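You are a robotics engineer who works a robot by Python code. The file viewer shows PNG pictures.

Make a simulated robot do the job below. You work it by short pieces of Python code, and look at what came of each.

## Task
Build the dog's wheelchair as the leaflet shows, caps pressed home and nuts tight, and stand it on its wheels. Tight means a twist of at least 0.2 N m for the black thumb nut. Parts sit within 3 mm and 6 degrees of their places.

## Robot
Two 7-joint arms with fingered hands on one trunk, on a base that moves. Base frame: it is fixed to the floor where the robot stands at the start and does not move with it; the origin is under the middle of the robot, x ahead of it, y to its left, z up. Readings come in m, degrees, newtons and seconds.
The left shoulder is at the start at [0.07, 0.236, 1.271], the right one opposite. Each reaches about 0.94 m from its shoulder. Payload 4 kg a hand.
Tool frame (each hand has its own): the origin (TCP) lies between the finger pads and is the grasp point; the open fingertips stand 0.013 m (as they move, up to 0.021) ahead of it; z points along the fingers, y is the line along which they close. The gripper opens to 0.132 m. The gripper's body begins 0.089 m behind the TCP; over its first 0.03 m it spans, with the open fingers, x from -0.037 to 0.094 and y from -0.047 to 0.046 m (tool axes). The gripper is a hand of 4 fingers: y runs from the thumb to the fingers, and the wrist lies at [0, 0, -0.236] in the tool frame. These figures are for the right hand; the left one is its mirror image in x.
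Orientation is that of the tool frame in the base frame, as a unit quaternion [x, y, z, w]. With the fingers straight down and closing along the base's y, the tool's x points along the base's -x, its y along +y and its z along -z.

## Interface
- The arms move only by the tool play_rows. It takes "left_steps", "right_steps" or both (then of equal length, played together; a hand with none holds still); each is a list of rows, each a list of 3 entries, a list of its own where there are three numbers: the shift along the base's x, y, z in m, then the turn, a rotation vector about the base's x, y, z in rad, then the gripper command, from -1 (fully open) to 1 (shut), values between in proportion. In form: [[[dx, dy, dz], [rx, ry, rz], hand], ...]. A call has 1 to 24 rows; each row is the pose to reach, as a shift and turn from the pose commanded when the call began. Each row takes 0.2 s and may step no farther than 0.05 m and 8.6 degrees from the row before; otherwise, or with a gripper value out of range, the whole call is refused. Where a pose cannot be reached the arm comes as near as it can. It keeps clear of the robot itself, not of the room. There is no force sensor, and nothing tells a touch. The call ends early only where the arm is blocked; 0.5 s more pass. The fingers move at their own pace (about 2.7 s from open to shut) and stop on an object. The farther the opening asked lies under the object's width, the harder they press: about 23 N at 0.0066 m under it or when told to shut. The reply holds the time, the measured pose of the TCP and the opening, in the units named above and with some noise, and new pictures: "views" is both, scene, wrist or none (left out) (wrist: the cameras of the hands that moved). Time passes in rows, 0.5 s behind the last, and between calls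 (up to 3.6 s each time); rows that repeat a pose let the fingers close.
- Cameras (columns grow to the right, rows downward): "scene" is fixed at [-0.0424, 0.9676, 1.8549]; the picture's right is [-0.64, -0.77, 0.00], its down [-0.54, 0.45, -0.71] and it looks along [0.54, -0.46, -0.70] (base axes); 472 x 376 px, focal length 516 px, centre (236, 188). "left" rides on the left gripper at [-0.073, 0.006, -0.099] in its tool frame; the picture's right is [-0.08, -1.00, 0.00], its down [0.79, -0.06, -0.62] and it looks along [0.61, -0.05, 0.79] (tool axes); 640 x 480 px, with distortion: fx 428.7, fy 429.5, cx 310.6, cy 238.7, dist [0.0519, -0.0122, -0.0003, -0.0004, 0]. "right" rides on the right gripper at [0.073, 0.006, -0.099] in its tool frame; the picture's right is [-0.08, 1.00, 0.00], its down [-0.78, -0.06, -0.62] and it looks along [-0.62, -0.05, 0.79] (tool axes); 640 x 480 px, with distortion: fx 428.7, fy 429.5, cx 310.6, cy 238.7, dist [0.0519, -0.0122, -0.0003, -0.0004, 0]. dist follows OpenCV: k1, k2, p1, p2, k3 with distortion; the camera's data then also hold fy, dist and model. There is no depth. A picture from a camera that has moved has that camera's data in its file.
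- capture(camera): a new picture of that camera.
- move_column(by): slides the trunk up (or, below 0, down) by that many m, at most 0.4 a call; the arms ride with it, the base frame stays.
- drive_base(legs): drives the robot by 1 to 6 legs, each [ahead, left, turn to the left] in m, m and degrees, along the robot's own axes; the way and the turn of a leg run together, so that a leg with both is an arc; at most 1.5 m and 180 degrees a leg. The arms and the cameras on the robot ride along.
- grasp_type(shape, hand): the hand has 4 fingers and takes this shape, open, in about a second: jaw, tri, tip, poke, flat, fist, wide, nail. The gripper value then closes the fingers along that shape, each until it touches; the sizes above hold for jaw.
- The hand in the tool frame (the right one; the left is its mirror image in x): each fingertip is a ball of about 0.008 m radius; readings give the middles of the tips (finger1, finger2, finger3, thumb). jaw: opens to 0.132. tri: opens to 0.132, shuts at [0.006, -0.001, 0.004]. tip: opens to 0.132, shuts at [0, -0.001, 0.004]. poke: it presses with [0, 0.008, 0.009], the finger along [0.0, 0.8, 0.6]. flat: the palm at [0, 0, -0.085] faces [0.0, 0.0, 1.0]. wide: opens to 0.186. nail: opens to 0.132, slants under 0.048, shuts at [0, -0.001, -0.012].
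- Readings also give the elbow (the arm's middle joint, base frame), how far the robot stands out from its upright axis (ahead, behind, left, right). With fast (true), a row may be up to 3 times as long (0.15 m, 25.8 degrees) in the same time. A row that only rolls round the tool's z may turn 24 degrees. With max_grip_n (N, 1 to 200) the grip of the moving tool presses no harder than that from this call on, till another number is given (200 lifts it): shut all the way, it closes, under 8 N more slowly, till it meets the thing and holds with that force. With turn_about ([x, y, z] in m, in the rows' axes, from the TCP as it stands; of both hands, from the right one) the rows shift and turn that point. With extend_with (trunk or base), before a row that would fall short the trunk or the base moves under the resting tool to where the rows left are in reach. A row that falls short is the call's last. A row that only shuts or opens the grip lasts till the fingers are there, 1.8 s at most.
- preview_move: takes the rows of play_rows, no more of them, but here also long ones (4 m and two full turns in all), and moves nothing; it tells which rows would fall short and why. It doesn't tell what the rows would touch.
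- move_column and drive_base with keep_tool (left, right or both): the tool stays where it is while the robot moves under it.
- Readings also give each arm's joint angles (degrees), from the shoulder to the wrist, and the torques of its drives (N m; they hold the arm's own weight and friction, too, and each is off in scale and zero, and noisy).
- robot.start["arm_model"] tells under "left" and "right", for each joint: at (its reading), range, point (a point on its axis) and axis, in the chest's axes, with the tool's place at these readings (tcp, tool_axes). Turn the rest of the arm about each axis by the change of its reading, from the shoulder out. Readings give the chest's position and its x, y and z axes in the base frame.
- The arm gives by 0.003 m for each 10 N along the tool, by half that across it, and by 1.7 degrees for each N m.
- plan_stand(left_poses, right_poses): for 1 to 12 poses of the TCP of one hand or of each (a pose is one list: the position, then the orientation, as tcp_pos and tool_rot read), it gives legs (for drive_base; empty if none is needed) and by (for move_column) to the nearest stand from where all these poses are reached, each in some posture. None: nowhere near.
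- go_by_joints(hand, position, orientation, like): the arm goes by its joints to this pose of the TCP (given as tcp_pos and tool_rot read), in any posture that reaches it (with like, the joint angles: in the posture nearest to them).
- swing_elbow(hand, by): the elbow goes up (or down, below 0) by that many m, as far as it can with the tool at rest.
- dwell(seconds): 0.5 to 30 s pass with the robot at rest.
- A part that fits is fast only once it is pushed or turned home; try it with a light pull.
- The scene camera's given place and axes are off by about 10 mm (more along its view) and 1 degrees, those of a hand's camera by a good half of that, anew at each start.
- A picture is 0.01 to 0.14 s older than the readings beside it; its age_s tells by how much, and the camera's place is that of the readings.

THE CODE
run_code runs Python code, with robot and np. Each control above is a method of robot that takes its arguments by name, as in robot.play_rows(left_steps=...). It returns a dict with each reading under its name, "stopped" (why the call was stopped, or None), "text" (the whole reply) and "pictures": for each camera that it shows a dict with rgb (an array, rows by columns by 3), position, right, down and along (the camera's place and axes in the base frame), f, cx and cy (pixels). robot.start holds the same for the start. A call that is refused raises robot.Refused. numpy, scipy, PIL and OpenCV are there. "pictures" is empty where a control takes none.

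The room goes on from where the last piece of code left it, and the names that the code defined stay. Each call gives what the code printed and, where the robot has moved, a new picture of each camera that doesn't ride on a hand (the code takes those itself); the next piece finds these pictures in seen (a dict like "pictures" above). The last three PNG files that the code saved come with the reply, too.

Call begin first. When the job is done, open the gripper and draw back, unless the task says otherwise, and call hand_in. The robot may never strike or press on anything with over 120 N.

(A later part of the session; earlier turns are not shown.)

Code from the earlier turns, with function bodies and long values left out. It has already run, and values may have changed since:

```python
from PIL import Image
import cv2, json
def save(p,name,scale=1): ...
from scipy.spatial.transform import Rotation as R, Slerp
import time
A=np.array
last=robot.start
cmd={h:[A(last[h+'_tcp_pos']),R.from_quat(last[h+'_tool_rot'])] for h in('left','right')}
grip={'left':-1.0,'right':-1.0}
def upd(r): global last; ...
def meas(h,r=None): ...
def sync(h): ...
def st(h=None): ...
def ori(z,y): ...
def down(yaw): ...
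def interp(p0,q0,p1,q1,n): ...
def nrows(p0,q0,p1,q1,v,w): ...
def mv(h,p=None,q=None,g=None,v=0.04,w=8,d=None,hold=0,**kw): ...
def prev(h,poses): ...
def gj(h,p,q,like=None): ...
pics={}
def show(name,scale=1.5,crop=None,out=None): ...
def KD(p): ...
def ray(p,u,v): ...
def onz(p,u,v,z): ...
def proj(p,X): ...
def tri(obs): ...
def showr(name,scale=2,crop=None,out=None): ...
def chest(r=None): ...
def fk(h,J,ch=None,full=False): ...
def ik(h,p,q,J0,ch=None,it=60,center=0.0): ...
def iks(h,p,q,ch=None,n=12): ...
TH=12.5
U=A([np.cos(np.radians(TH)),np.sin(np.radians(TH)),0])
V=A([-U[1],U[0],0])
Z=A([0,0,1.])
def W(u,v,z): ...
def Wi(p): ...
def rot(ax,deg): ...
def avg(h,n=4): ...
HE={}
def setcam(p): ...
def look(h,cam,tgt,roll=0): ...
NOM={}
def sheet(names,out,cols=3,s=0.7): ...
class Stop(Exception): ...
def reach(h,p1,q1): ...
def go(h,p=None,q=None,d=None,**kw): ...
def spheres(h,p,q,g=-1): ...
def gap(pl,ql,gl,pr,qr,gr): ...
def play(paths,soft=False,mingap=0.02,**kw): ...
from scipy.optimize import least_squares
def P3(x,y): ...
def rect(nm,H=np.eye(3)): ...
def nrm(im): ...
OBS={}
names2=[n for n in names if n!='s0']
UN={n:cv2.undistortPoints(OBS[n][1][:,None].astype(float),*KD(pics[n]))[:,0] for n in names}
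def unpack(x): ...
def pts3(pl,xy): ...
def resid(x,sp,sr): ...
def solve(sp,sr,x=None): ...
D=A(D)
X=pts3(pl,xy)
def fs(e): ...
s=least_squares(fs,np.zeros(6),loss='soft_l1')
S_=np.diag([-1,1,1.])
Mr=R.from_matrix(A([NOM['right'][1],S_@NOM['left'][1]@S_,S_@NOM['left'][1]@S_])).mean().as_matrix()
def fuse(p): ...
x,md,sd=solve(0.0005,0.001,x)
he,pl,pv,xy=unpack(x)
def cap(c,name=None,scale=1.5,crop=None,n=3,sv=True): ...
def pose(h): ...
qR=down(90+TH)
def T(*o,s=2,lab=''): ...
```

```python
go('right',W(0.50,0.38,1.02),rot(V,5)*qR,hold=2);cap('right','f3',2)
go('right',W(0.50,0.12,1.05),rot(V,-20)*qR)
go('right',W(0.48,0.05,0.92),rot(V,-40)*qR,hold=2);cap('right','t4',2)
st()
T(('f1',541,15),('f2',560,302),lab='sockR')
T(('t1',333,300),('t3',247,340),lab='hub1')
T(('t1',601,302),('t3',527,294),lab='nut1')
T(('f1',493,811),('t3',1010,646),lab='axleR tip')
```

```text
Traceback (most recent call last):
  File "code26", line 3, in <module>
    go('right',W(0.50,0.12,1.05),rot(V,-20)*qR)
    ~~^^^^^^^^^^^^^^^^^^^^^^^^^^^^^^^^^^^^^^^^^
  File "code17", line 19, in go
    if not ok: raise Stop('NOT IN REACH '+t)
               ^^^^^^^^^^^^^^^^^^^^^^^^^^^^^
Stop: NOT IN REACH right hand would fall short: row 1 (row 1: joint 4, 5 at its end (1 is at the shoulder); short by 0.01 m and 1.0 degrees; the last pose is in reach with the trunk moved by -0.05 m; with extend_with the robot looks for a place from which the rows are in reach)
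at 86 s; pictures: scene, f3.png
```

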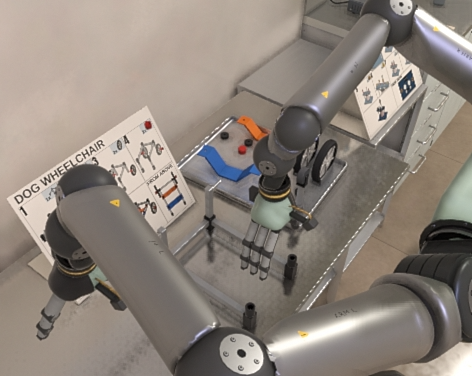

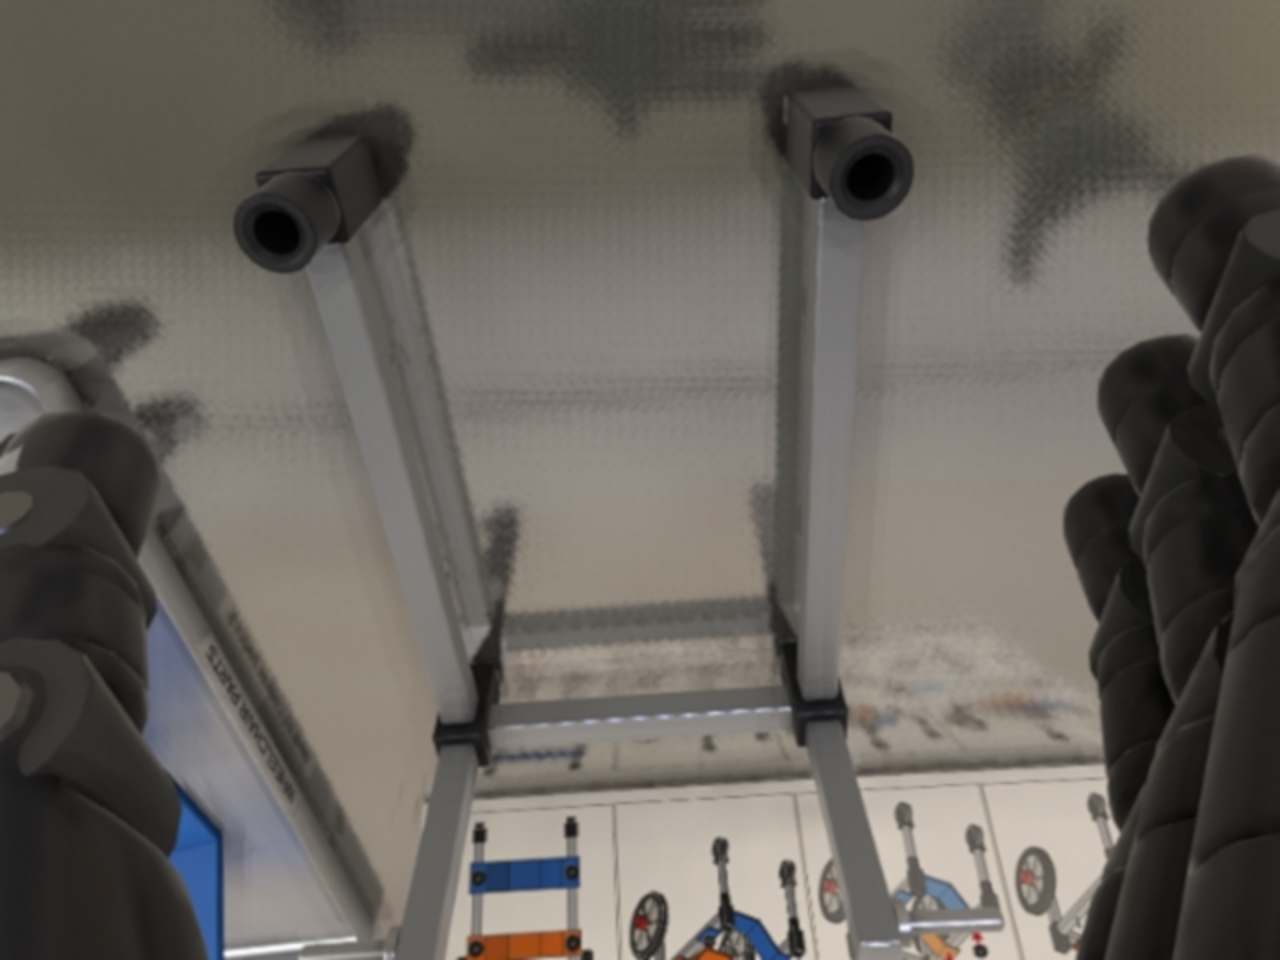

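```python
sR=T(('f1',541,15),('f2',560,302),('f3',277,230),lab='sockR')
sL=T(('l0',270/1.5*2,75/1.5*2),('f3',870,175),('s0',749/3*2,918/3*2),lab='sockL')
T(('t1',338,303),('t3',247,340),lab='hub1')
T(('t1',601,302),('t3',527,294),lab='nut1')
T(('f1',493,811),('t3',1010,646),lab='axleR tip')
T(('f3',1001,917),('l1',621,374),('cl0',262/.7*2,49/.7*2),lab='axleL tip')
T(('f2',1015,373),('f1',1012,172),lab='studL1')
T(('f2',978,587),('f1',980,430),lab='studL2')
T(('t3',623,410),('t1',712,279),lab='fork1 a');T(('t3',674,405),('t1',766,273),lab='fork1 b')
T(('t3',616,336),('t1',702,246),lab='fork1 c');T(('t3',672,329),('t1',759,238),lab='fork1 d')
T(('t3',650,529),('t1',728,451),lab='fork2 a');T(('t3',689,525),('t1',778,445),lab='fork2 b')
def crop(nm,X,r=60,s=6,gam=1.0):
    c=proj(nm,X)[0] if len(X)==3 else A(X,float);x0,y0=int(round(c[0]))-r,int(round(c[1]))-r
    im=Image.fromarray(pics[nm]['rgb']).crop((x0,y0,x0+2*r,y0+2*r)).resize((2*r*s,2*r*s),Image.BICUBIC)
    a=(255*(A(im)/255.)**gam).astype(np.uint8)
    return a,(x0,y0,s)
def draw(a,o,nm,curves,col=(0,255,0)):
    x0,y0,s=o
    for c in curves:
        q=(proj(nm,c)-[x0,y0]+.5)*s-.5
        if np.abs(q).max()<1e5:
            if len(q)==1: cv2.drawMarker(a,tuple(int(v) for v in q[0].round()),col,cv2.MARKER_CROSS,12,1)
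            else: cv2.polylines(a,[(q*16).round().astype(np.int32)],False,col,1,cv2.LINE_AA,4)
def basis(n):
    n=A(n,float)/np.linalg.norm(n);a=np.cross(n,Z if abs(n[2])<.9 else U);a/=np.linalg.norm(a);return a,np.cross(n,a),n
def circ(c,n,r,k=48):
    a,b,n=basis(n);t=np.linspace(0,2*np.pi,k+1)[:,None];return A(c)+r*(np.cos(t)*a+np.sin(t)*b)
def ov(views,X,curves,out='ov',r=60,s=4,gam=0.7,cols=3):
    ims=[]
    for nm in views:
        a,o=crop(nm,X,r,s,gam);draw(a,o,nm,curves(nm) if callable(curves) else curves)
        cv2.putText(a,'%s %d,%d x%d'%(nm,*o),(5,15),0,.5,(255,255,0),1);ims.append(a)
    cols=min(cols,len(ims))
    while len(ims)%cols: ims.append(ims[0]*0)
    Image.fromarray(np.vstack([np.hstack(ims[i:i+cols]) for i in range(0,len(ims),cols)])).save(out+'.png')
ov(['t1','t3','t2','r2','s0','f1'],W(0.63,0.09,0.92),[],r=80,s=3)
```

```text
sockR [0.5069 0.282  0.8711] [0.2, 0.5, 0.3]
sockL [0.5057 0.4512 0.8742] [0.8, 0.7, 0.5]
hub1 [ 0.6183 -0.0691  0.8676] [1.1, 1.1]
nut1 [0.6405 0.0343 0.8186] [0.2, 0.2]
axleR tip [0.7622 0.2378 0.9392] [0.1, 0.1]
axleL tip [0.7595 0.4998 0.9399] [0.7, 1.7, 1.6]
studL1 [0.5743 0.4509 0.8117] [0.6, 0.6]
studL2 [0.6826 0.4511 0.8132] [0.6, 0.6]
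fork1 a [0.6006 0.0767 0.941 ] [0.5, 0.5]
fork1 b [0.6    0.0931 0.9411] [0.3, 0.3]
fork1 c [0.5982 0.0758 0.9068] [0.0, 0.0]
fork1 d [0.5971 0.0952 0.9068] [0.1, 0.1]
fork2 a [0.6604 0.0813 0.9413] [1.5, 1.5]
fork2 b [0.6587 0.0968 0.9425] [0.2, 0.2]
at 86 s; pictures: ov.png
```

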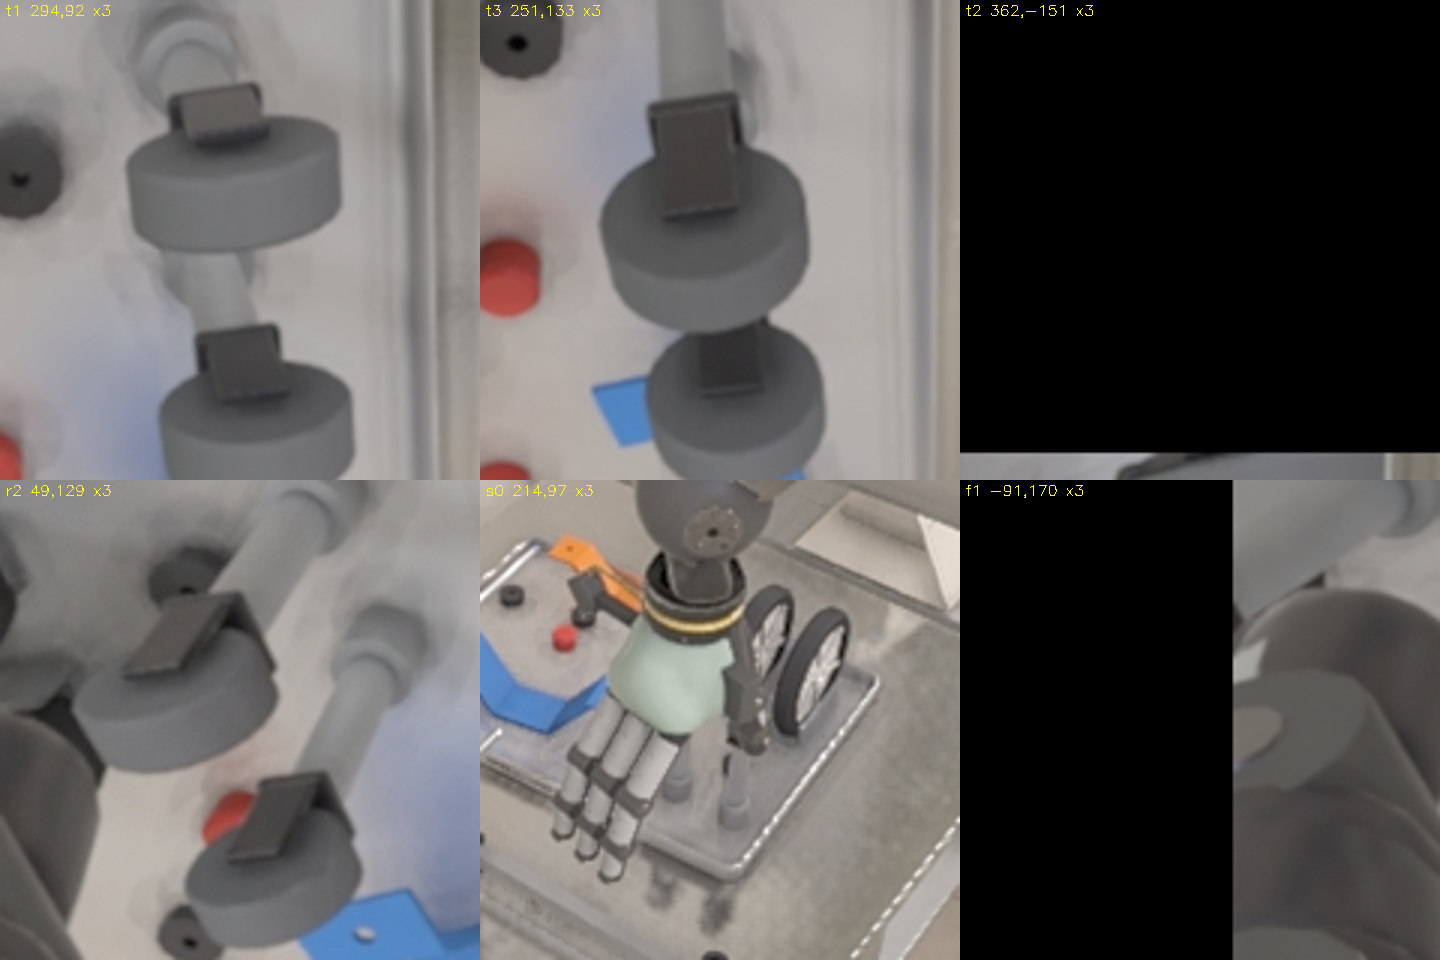

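```python
def gr(h,g,n=1,**kw):
    p,q=cmd[h];w0=None
    for k in range(4):
        play({h:[(p,q,g)]*n},**kw)
        w=last[h+'_gripper_width']
        if w0 is not None and abs(w-w0)<0.0006:break
        w0=w
    return w
def shape(h,s):
    upd(robot.grasp_type(shape=s,hand=h));grip[h]=-1.0
go('right',W(0.56,0.25,1.08),qR)
TIP={}
for s in['jaw','tri','tip','nail']:
    shape('right',s)
    for g in[-1,0,0.4,0.6,0.8,1.0]:
        w=gr('right',g);TIP[s,g]=A(last['right_fingertips']);print(s,g,w,(TIP[s,g]*1000).round(1).tolist())
        if g==0.6: cap('right','h_'+s,sv=False)
sheet(['h_jaw','h_tri','h_tip','h_nail'],'sheet',2,1)
```

```text
jaw -1 0.132 [[22.3, 74.3, 4.6], [0.5, 74.3, 5.3], [-22.8, 74.2, 5.1], [-0.3, -76.8, 3.7]]
jaw 0 0.0655 [[23.0, 40.7, 5.5], [-0.1, 41.3, 4.9], [-22.9, 41.6, 5.5], [0.1, -42.5, 5.0]]
jaw 0.4 0.04 [[23.3, 28.0, 4.7], [0.0, 27.9, 5.3], [-22.2, 27.6, 4.8], [1.0, -29.1, 3.0]]
jaw 0.6 0.0269 [[23.1, 20.7, 5.2], [-0.3, 21.3, 4.8], [-22.4, 21.3, 5.0], [0.3, -21.7, 4.1]]
jaw 0.8 0.0124 [[23.0, 13.7, 5.4], [-0.5, 14.1, 5.1], [-22.7, 13.9, 5.1], [-0.2, -16.4, 4.1]]
jaw 1.0 0.0001 [[23.2, -6.8, -0.3], [-1.0, 10.1, 6.7], [-22.7, -6.0, 0.4], [-0.1, -0.5, 1.1]]
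tri -1 0.1312 [[23.5, 74.0, 5.0], [-0.2, 74.1, 4.9], [-23.4, 102.1, -12.1], [0.5, -76.1, 3.2]]
tri 0 0.0656 [[22.2, 40.6, 5.4], [0.1, 40.3, 5.5], [-23.1, 103.6, -11.7], [-0.4, -41.6, 3.6]]
tri 0.4 0.0391 [[22.8, 27.4, 5.1], [-0.1, 27.4, 5.2], [-23.6, 103.0, -12.1], [0.3, -29.3, 3.8]]
tri 0.6 0.0258 [[23.3, 22.1, 5.2], [0.1, 20.6, 5.4], [-22.8, 103.1, -12.0], [-0.2, -23.3, 3.8]]
tri 0.8 0.0115 [[23.1, 14.0, 4.8], [0.5, 14.4, 4.9], [-22.8, 103.1, -12.0], [0.2, -16.2, 3.8]]
tri 1.0 0.0003 [[22.6, -11.5, -2.1], [0.1, 8.4, 6.1], [-23.5, 89.4, -2.4], [-0.1, -2.7, 1.6]]
tip -1 0.1322 [[22.8, 101.8, -11.7], [-0.4, 74.1, 5.1], [-23.6, 101.5, -11.6], [0.7, -76.0, 4.4]]
tip 0 0.0667 [[23.1, 102.8, -11.9], [-0.3, 40.5, 5.1], [-23.1, 101.9, -10.8], [-0.5, -42.7, 3.8]]
tip 0.4 0.0389 [[23.2, 101.4, -9.9], [0.9, 27.6, 5.2], [-22.9, 100.1, -9.6], [0.0, -28.8, 4.0]]
tip 0.6 0.0264 [[22.9, 103.3, -12.2], [0.6, 20.6, 4.6], [-23.9, 97.1, -7.8], [0.1, -21.7, 3.4]]
tip 0.8 0.0123 [[22.8, 101.6, -12.4], [0.0, 13.6, 5.8], [-23.0, 99.7, -9.6], [0.3, -16.1, 2.6]]
tip 1.0 0.0 [[22.7, 83.9, 0.5], [-0.2, 4.0, 5.2], [-22.9, 84.1, 0.2], [0.2, -6.3, 2.7]]
nail -1 0.132 [[23.3, 99.9, -9.8], [-0.1, 73.4, 5.5], [-23.1, 101.9, -11.9], [-0.6, -74.5, 4.4]]
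nail 0 0.0658 [[22.4, 102.1, -12.2], [0.0, 40.2, 1.2], [-22.5, 101.1, -11.5], [-0.8, -42.6, 0.1]]
nail 0.4 0.0385 [[22.7, 101.3, -10.9], [0.7, 27.2, -11.1], [-23.4, 97.9, -8.0], [-0.2, -30.7, -12.4]]
nail 0.6 0.0256 [[23.1, 103.0, -11.9], [-0.1, 20.9, -11.6], [-23.3, 102.3, -11.7], [0.0, -23.3, -12.0]]
nail 0.8 0.0137 [[22.9, 100.1, -9.6], [0.3, 15.5, -11.0], [-22.9, 103.3, -12.4], [0.2, -16.6, -13.2]]
nail 1.0 0.0 [[21.8, 84.0, 1.4], [0.2, 3.5, -11.8], [-23.2, 87.2, -0.9], [0.2, -7.0, -13.9]]
at 136 s; pictures: scene, sheet.png
```

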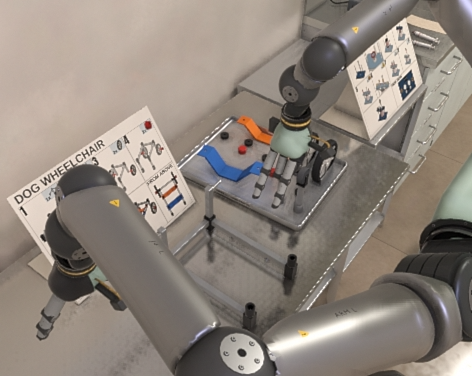

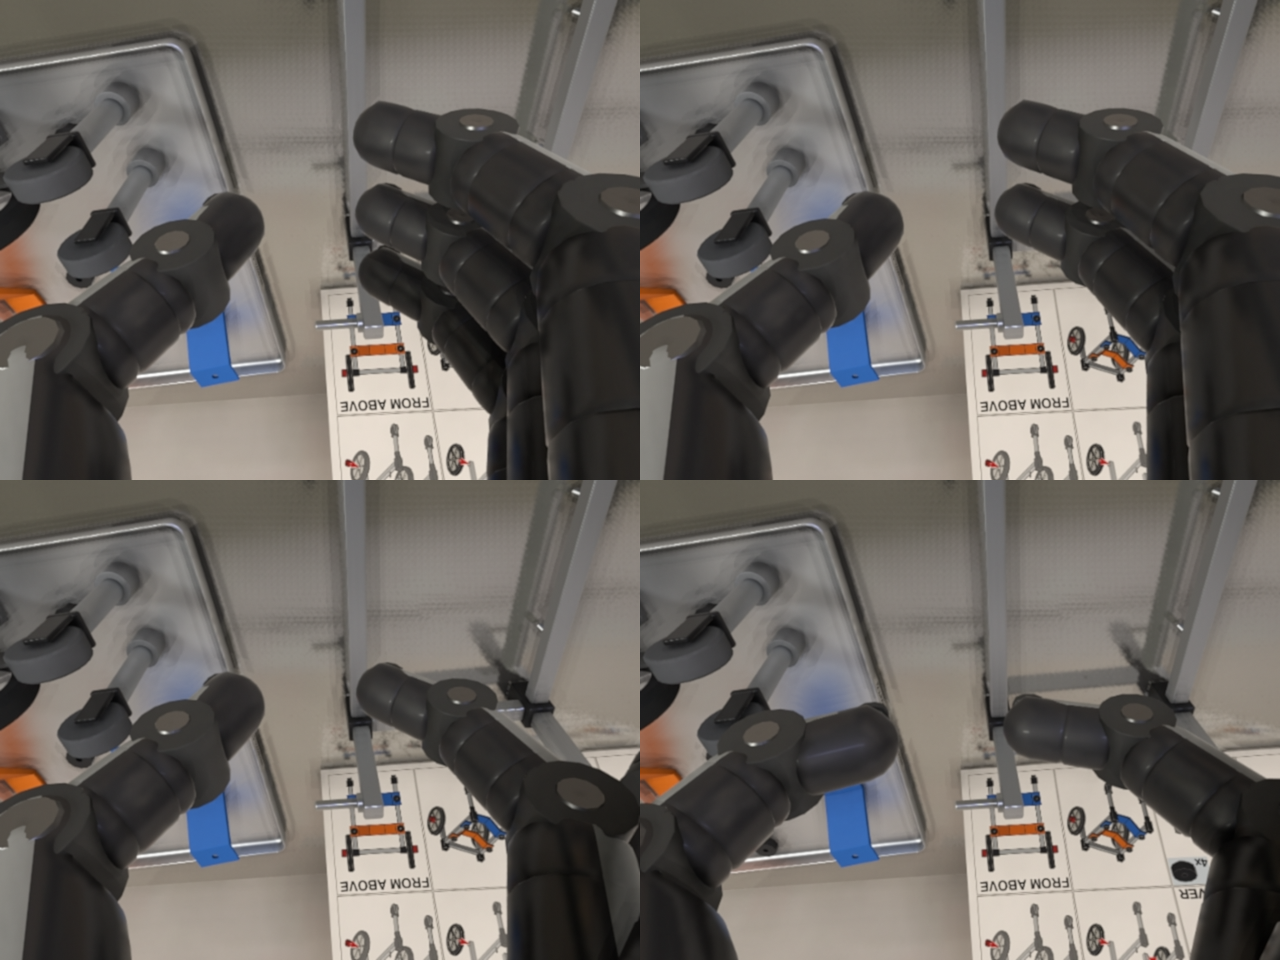

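```python
shape('right','tip')
go('right',W(0.58,0.22,1.10),down(180+TH))
gr('right',0.6)
qq=rot(U,-30)*down(180+TH)
print(Wi(qq.apply([0,0,1])))
go('left',W(0.60,0.62,1.10),rot(U,-15)*down(225+TH))
go('left',W(0.58,0.42,1.10),qq,hold=2)
cap('left','pf_tip',2)
shape('right','nail');gr('right',0.55)
cap('left','pf_nail',2)
shape('right','jaw');gr('right',0.7)
cap('left','pf_jaw',2)
st()
```

```text
[-0.    -0.5   -0.866]
left t 156.5 p [0.4764 0.5382 1.0988] dp [ 1.053   2.6207 -1.2   ] dr [-0.03  0.21  0.22] w 0.1319 J [128.7, 57.5, -120.9, 116.9, -54.2, 33.3, -21.5]
right t 156.5 p [0.5174 0.3402 1.0995] dp [-1.235  -0.1201 -0.5   ] dr [-0.02  0.16 -0.32] w 0.0201 J [137.4, 9.3, -124.8, 106.4, -52.4, 38.1, 5.3]
at 157 s; pictures: scene, pf_tip.png, pf_nail.png, pf_jaw.png
```

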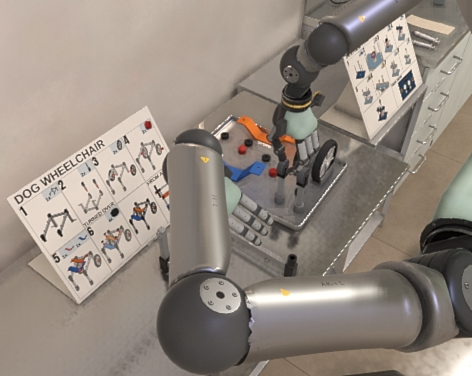

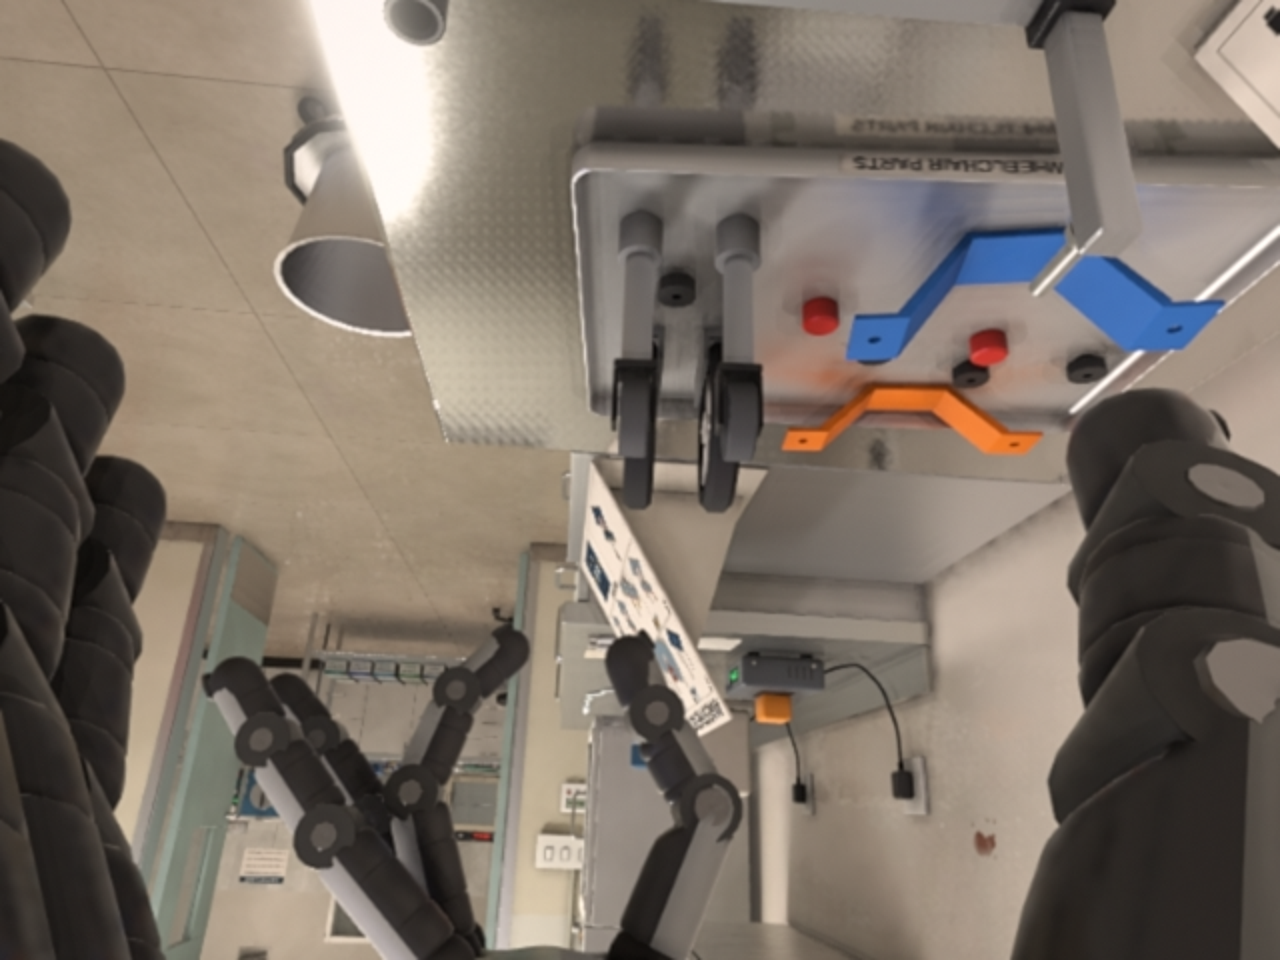

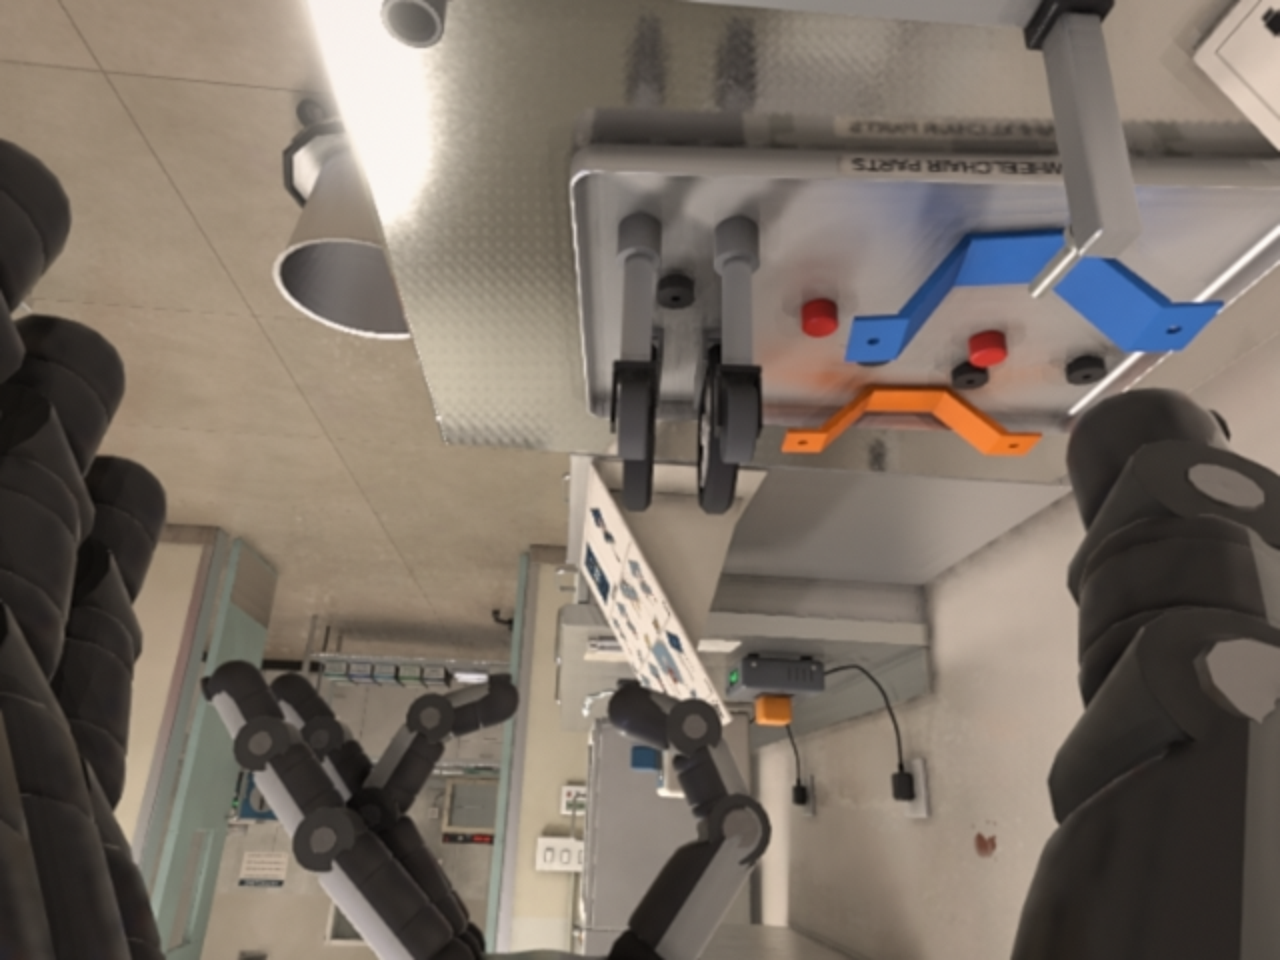

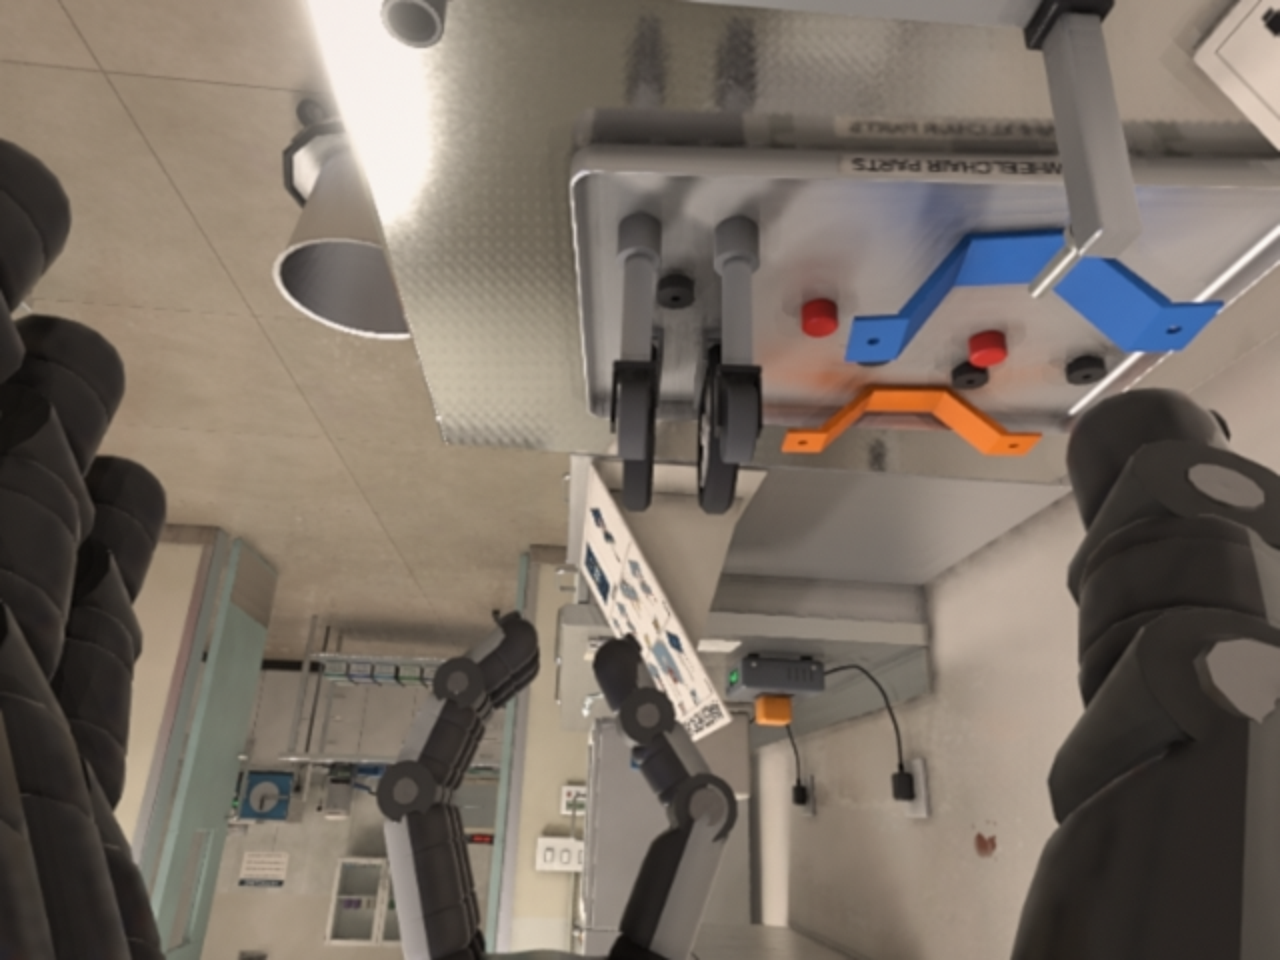

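```python
from scipy.ndimage import map_coordinates, gaussian_filter
def box(c,s,**k): return dict(t='box',c=A(c,float),h=A(s,float)/2,**k)
def cyl(a,b,r,**k): return dict(t='cyl',a=A(a,float),b=A(b,float),r=r,**k)
def ring(c,n,r,**k): return dict(t='ring',c=A(c,float),n=A(n,float),r=r,**k)
def seg(a,b,**k): return dict(t='seg',a=A(a,float),b=A(b,float),**k)
def edges(prims,cam,ns=None,step=0.002):
    P=[];Tn=[];ns2=[];it=iter(ns) if ns else None
    def cnt(L):
        n=next(it) if it else int(np.clip(L/step,3,40));ns2.append(n);return n
    def line(a,b):
        n=cnt(np.linalg.norm(b-a));t=((np.arange(n)+.5)/n)[:,None];P.append(a+(b-a)*t);Tn.append(np.tile((b-a)/(np.linalg.norm(b-a)+1e-12),(n,1)))
    def cir(c,nv,r):
        n=cnt(2*np.pi*r*1.5);a,b,_=basis(nv);t=(np.arange(n)*2*np.pi/n)[:,None];P.append(c+r*(np.cos(t)*a+np.sin(t)*b));Tn.append(-np.sin(t)*a+np.cos(t)*b)
    for p in prims:
        if p.get('hide'):continue
        if p['t']=='box':
            for k in range(3):
                i,j=(k+1)%3,(k+2)%3
                for si in(-1,1):
                    for sj in(-1,1):
                        d=np.zeros(3);d[i]=si*p['h'][i];d[j]=sj*p['h'][j];e=np.zeros(3);e[k]=p['h'][k];line(p['c']+d-e,p['c']+d+e)
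        elif p['t']=='cyl':
            n=p['b']-p['a'];n=n/np.linalg.norm(n);ends=p.get('ends',(1,1))
            if ends[0]:cir(p['a'],n,p['r'])
            if ends[1]:cir(p['b'],n,p['r'])
            w=cam-p['a'];w=w-n*(w@n);D=np.linalg.norm(w)+1e-9;w/=D;ca=min(p['r']/D,.999);sa=np.sqrt(1-ca*ca)
            for s in(-1,1):
                o=p['r']*(ca*w+s*sa*np.cross(n,w));line(p['a']+o,p['b']+o)
        elif p['t']=='ring':cir(p['c'],p['n'],p['r'])
        else: line(p['a'],p['b'])
    return np.vstack(P),np.vstack(Tn),ns2
def visible(prims,P,cam,eps=0.0002):
    D=cam-P;vis=np.ones(len(P),bool)
    with np.errstate(all='ignore'):
        for p in prims:
            if p['t']=='box':
                h=p['h']-eps;t1=(p['c']-h-P)/D;t2=(p['c']+h-P)/D
                lo=np.minimum(t1,t2).max(1);hi=np.maximum(t1,t2).min(1);vis&=~((hi>np.maximum(lo,0))&(lo<1))
            elif p['t']=='cyl':
                n=p['b']-p['a'];L=np.linalg.norm(n);n=n/L;o=P-p['a'];oz=o@n;dz=D@n
                t1=(eps-oz)/dz;t2=(L-eps-oz)/dz;op=o-np.outer(oz,n);dp=D-np.outer(dz,n)
                a=(dp*dp).sum(1);b=(op*dp).sum(1);c=(op*op).sum(1)-(p['r']-eps)**2;ds=b*b-a*c;sq=np.sqrt(np.maximum(ds,0))
                lo=np.maximum(np.minimum(t1,t2),(-b-sq)/a);hi=np.minimum(np.maximum(t1,t2),(-b+sq)/a)
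                vis&=~((ds>0)&(hi>np.maximum(lo,0))&(lo<1))
    return vis
def fmask(p):
    # where the camera's own open fingers hide the view
    return p.get('mask')
def logim(p):
    if 'log' not in p: p['log']=gaussian_filter(np.log(p['rgb'].astype(np.float32)+25),(0.6,0.6,0))
    return p['log']
def search(nm,px,nr,rng,thr=0.012):
    p=pics[nm];im=logim(p);t=np.arange(-rng-1,rng+1.01,0.5);tg=np.c_[-nr[:,1],nr[:,0]];S=0
    for o in(-1,0,1):
        q=px[:,None]+t[None,:,None]*nr[:,None]+o*tg[:,None]
        S=S+np.stack([map_coordinates(im[...,c],[q[...,1],q[...,0]],order=1,mode='nearest') for c in range(3)],-1)/3
    G=np.linalg.norm(S[:,2:]-S[:,:-2],axis=2)/1.73;tt=t[1:-1]
    pk=(G[:,1:-1]>=G[:,:-2])&(G[:,1:-1]>G[:,2:]);sc=np.sqrt(G[:,1:-1])*pk*np.exp(-.5*(tt[1:-1]/(0.7*rng))**2)
    k=sc.argmax(1)+1;i=np.arange(len(px));a,b,c=G[i,k-1],G[i,k],G[i,k+1]
    d=tt[k]+0.5*np.clip(0.5*(a-c)/(a-2*b+c-1e-9),-1,1)
    ok=(sc.max(1)>0)&(b>thr)&(px[:,0]>3)&(px[:,0]<im.shape[1]-4)&(px[:,1]>3)&(px[:,1]<im.shape[0]-4)
    m=fmask(p)
    if m is not None:
        ii=np.clip(px.round().astype(int),0,[im.shape[1]-1,im.shape[0]-1]);ok&=~m[ii[:,1],ii[:,0]]
    return d,ok,np.minimum(b/0.08,1)
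def fit(model,x0,sig,views,rngs=(6,4,2.5,2),verbose=True,step=0.002):
    # model(x,view)->(prims,P,Q) ; sig: prior sd per parameter (0 = fixed)
    x0=A(x0,float);sig=A(sig,float);x=x0.copy();fr=np.where(sig>0)[0]
    def pts(x,nm,ns=None):
        pr,P,Q=model(x,nm);cam=Q.inv().apply(pics[nm]['position']-P);E,Tn,ns=edges(pr,cam,ns,step);return pr,cam,E,P+Q.apply(E),Q.apply(Tn),ns
    for rng in rngs:
        Js=[];rs=[];ws=[];stat=[]
        for nm in views:
            pr,cam,E,X,Tn,ns=pts(x,nm);v=visible(pr,E,cam)&((X-pics[nm]['position'])@pics[nm]['along']>0.03)
            if v.sum()==0:continue
            px=proj(nm,X[v]);t=proj(nm,X[v]+1e-4*Tn[v])-px;t/=np.linalg.norm(t,axis=1)[:,None]+1e-12;nr=np.c_[-t[:,1],t[:,0]]
            d,ok,w=search(nm,px,nr,rng);J=np.zeros((len(px),len(fr)))
            for j,k in enumerate(fr):
                xx=x.copy();xx[k]+=sig[k]*1e-3;J[:,j]=((proj(nm,pts(xx,nm,ns)[3][v])-px)*nr).sum(1)*1e3
            Js.append(J[ok]);rs.append(d[ok]);ws.append(w[ok]);stat.append((nm,int(ok.sum()),round(float(np.median(np.abs(d[ok]))),2) if ok.any() else None))
        J=np.vstack(Js);r=np.concatenate(rs);w0=np.concatenate(ws);dz=np.zeros(len(fr));z=(x-x0)[fr]/sig[fr]
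        for it in range(8):
            e=r-J@dz;w=w0/(1+(e/(rng/5))**2)*0.5
            Hh=(J.T*w)@J+np.eye(len(fr));dz=np.linalg.solve(Hh,(J.T*w)@r-z)
        x[fr]+=dz*sig[fr]
    sd=np.zeros(len(x));sd[fr]=np.sqrt(np.diag(np.linalg.inv(Hh)))*sig[fr]
    if verbose:print(stat)
    fit.sd=sd
    return x
def mcurves(model,x):
    def f(nm):
        pr,P,Q=model(x,nm);cam=Q.inv().apply(pics[nm]['position']-P);E,Tn,ns=edges(pr,cam,None,0.0015);v=visible(pr,E,cam);X=P+Q.apply(E[v]);t=Q.apply(Tn[v])*0.0003
        k=(X-pics[nm]['position'])@pics[nm]['along']>0.03
        return [A([a-b,a+b]) for a,b in zip(X[k],t[k])]
    return f
def ovfull(nm,curves,out=None,s=2,gam=0.8):
    a=cv2.resize(pics[nm]['rgb'],None,fx=s,fy=s,interpolation=cv2.INTER_CUBIC);a=(255*(a/255.)**gam).astype(np.uint8)
    draw(a,(0,0,s),nm,curves(nm) if callable(curves) else curves);Image.fromarray(a).save((out or 'o_'+nm)+'.png')
# masks of the open fingers
MK={}
for h,pre in(('left','cl'),('right','cr')):
    st_=np.max([cv2.cvtColor(p['rgb'],cv2.COLOR_RGB2GRAY) for n,p in pics.items() if n.startswith(pre)],0)
    m=np.zeros((480,640),np.uint8)
    if h=='right':
        cv2.fillPoly(m,[A([[0,215],[35,202],[70,210],[84,240],[80,320],[95,400],[108,480],[0,480]]),A([[640,72],[600,78],[570,115],[575,165],[545,185],[545,232],[527,255],[542,330],[550,410],[535,480],[640,480]])],1)
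    else:
        cv2.fillPoly(m,[A([[0,65],[25,75],[40,105],[30,153],[66,185],[62,225],[86,250],[70,340],[62,400],[85,480],[0,480]]),A([[640,225],[615,205],[580,188],[545,195],[530,225],[530,330],[520,390],[502,480],[640,480]])],1)
    MK[h]=m>0
def fmask(p):
    if 'mask' in p:return p['mask']
    if p['cam']!='scene' and p['tips'][1][1]>0.065:return MK[p['cam']]
Qw=rot(Z,TH)
FK_=['L','B','blk','blkh','rail','railz','sr','sh','sri','post','posth','axz','axr','axl','colr','coll','s1','s2','str','stl']
FG=dict(L=.254,B=.0848,blk=.022,blkh=.048,rail=.016,railz=.034,sr=.011,sh=.072,sri=.0063,post=.016,posth=.148,axz=.139,axr=.003,axl=.046,colr=.006,coll=.012,s1=.068,s2=.177,str=.0025,stl=.016)
def frameprims(g):
    pr=[]
    for s in(-1,1):
        y=s*g['B']
        pr+=[box([0,y,g['blkh']/2],[g['blk'],g['blk'],g['blkh']]),box([g['L'],y,g['blkh']/2],[g['blk'],g['blk'],g['blkh']]),
         box([g['L']/2,y,g['railz']],[g['L']-g['blk'],g['rail'],g['rail']]),
         cyl([0,y,g['blkh']],[0,y,g['sh']],g['sr']),ring([0,y,g['sh']],[0,0,1],g['sri']),
         box([g['L'],y,(g['blkh']+g['posth'])/2],[g['post'],g['post'],g['posth']-g['blkh']]),
         cyl([g['L'],y+s*g['coll'],g['axz']],[g['L'],y+s*g['axl'],g['axz']],g['axr']),
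         cyl([g['L'],y+s*g['post']/2,g['axz']],[g['L'],y+s*g['coll'],g['axz']],g['colr'])]
        for k in('s1','s2'):pr.append(cyl([g[k],y,g['railz']-g['rail']/2],[g[k],y,g['railz']-g['rail']/2-g['stl']],g['str']))
    pr.append(box([g['L'],0,g['railz']],[g['rail'],2*g['B']-g['blk'],g['rail']]))
    return pr
def fmodel(x,nm):
    g=dict(zip(FK_,x[6:]));return frameprims(g),W(*x[:3]),Qw*R.from_rotvec(x[3:6])
xf0=np.r_[0.5063,0.3666,0.800,0,0,0.008,[FG[k] for k in FK_]]
fv=['f1','f2','f3','l1','l2','r2','cr0','cr1','cr2','cr3','cr4','cl0','cl1','cl2','cl3','cl4','cl5','cl6','cl7','t3','pf_jaw']
t=time.time()
xf=fit(fmodel,xf0,np.r_[.003,.003,.003,.003,.003,.01,[.002]*len(FK_)],fv,step=0.004)
print(time.time()-t,xf[:6],{k:round(v*1000,1) for k,v in zip(FK_,xf[6:])})
for n in['f3','cr3','pf_jaw']:ovfull(n,mcurves(fmodel,xf))
```

```text
[('f1', 685, 0.52), ('f2', 773, 0.59), ('f3', 820, 0.5), ('l1', 491, 0.5), ('l2', 261, 0.77), ('r2', 620, 1.04), ('cr0', 443, 0.84), ('cr1', 457, 0.7), ('cr2', 456, 0.84), ('cr3', 438, 0.69), ('cr4', 488, 0.54), ('cl0', 359, 0.43), ('cl1', 416, 0.56), ('cl2', 512, 0.36), ('cl3', 313, 0.62), ('cl4', 248, 0.6), ('cl5', 316, 0.58), ('cl6', 337, 0.55), ('cl7', 190, 0.91), ('t3', 198, 0.51), ('pf_jaw', 177, 0.57)]
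45.909220933914185 [0.5062 0.3671 0.8017 0.0003 0.     0.0078] {'L': np.float64(254.7), 'B': np.float64(84.9), 'blk': np.float64(22.5), 'blkh': np.float64(46.7), 'rail': np.float64(15.0), 'railz': np.float64(32.3), 'sr': np.float64(11.4), 'sh': np.float64(71.6), 'sri': np.float64(6.2), 'post': np.float64(14.7), 'posth': np.float64(148.3), 'axz': np.float64(137.1), 'axr': np.float64(0.8), 'axl': np.float64(47.0), 'colr': np.float64(8.0), 'coll': np.float64(11.5), 's1': np.float64(69.8), 's2': np.float64(179.4), 'str': np.float64(1.7), 'stl': np.float64(16.6)}
at 157 s; pictures: o_f3.png, o_cr3.png, o_pf_jaw.png
```

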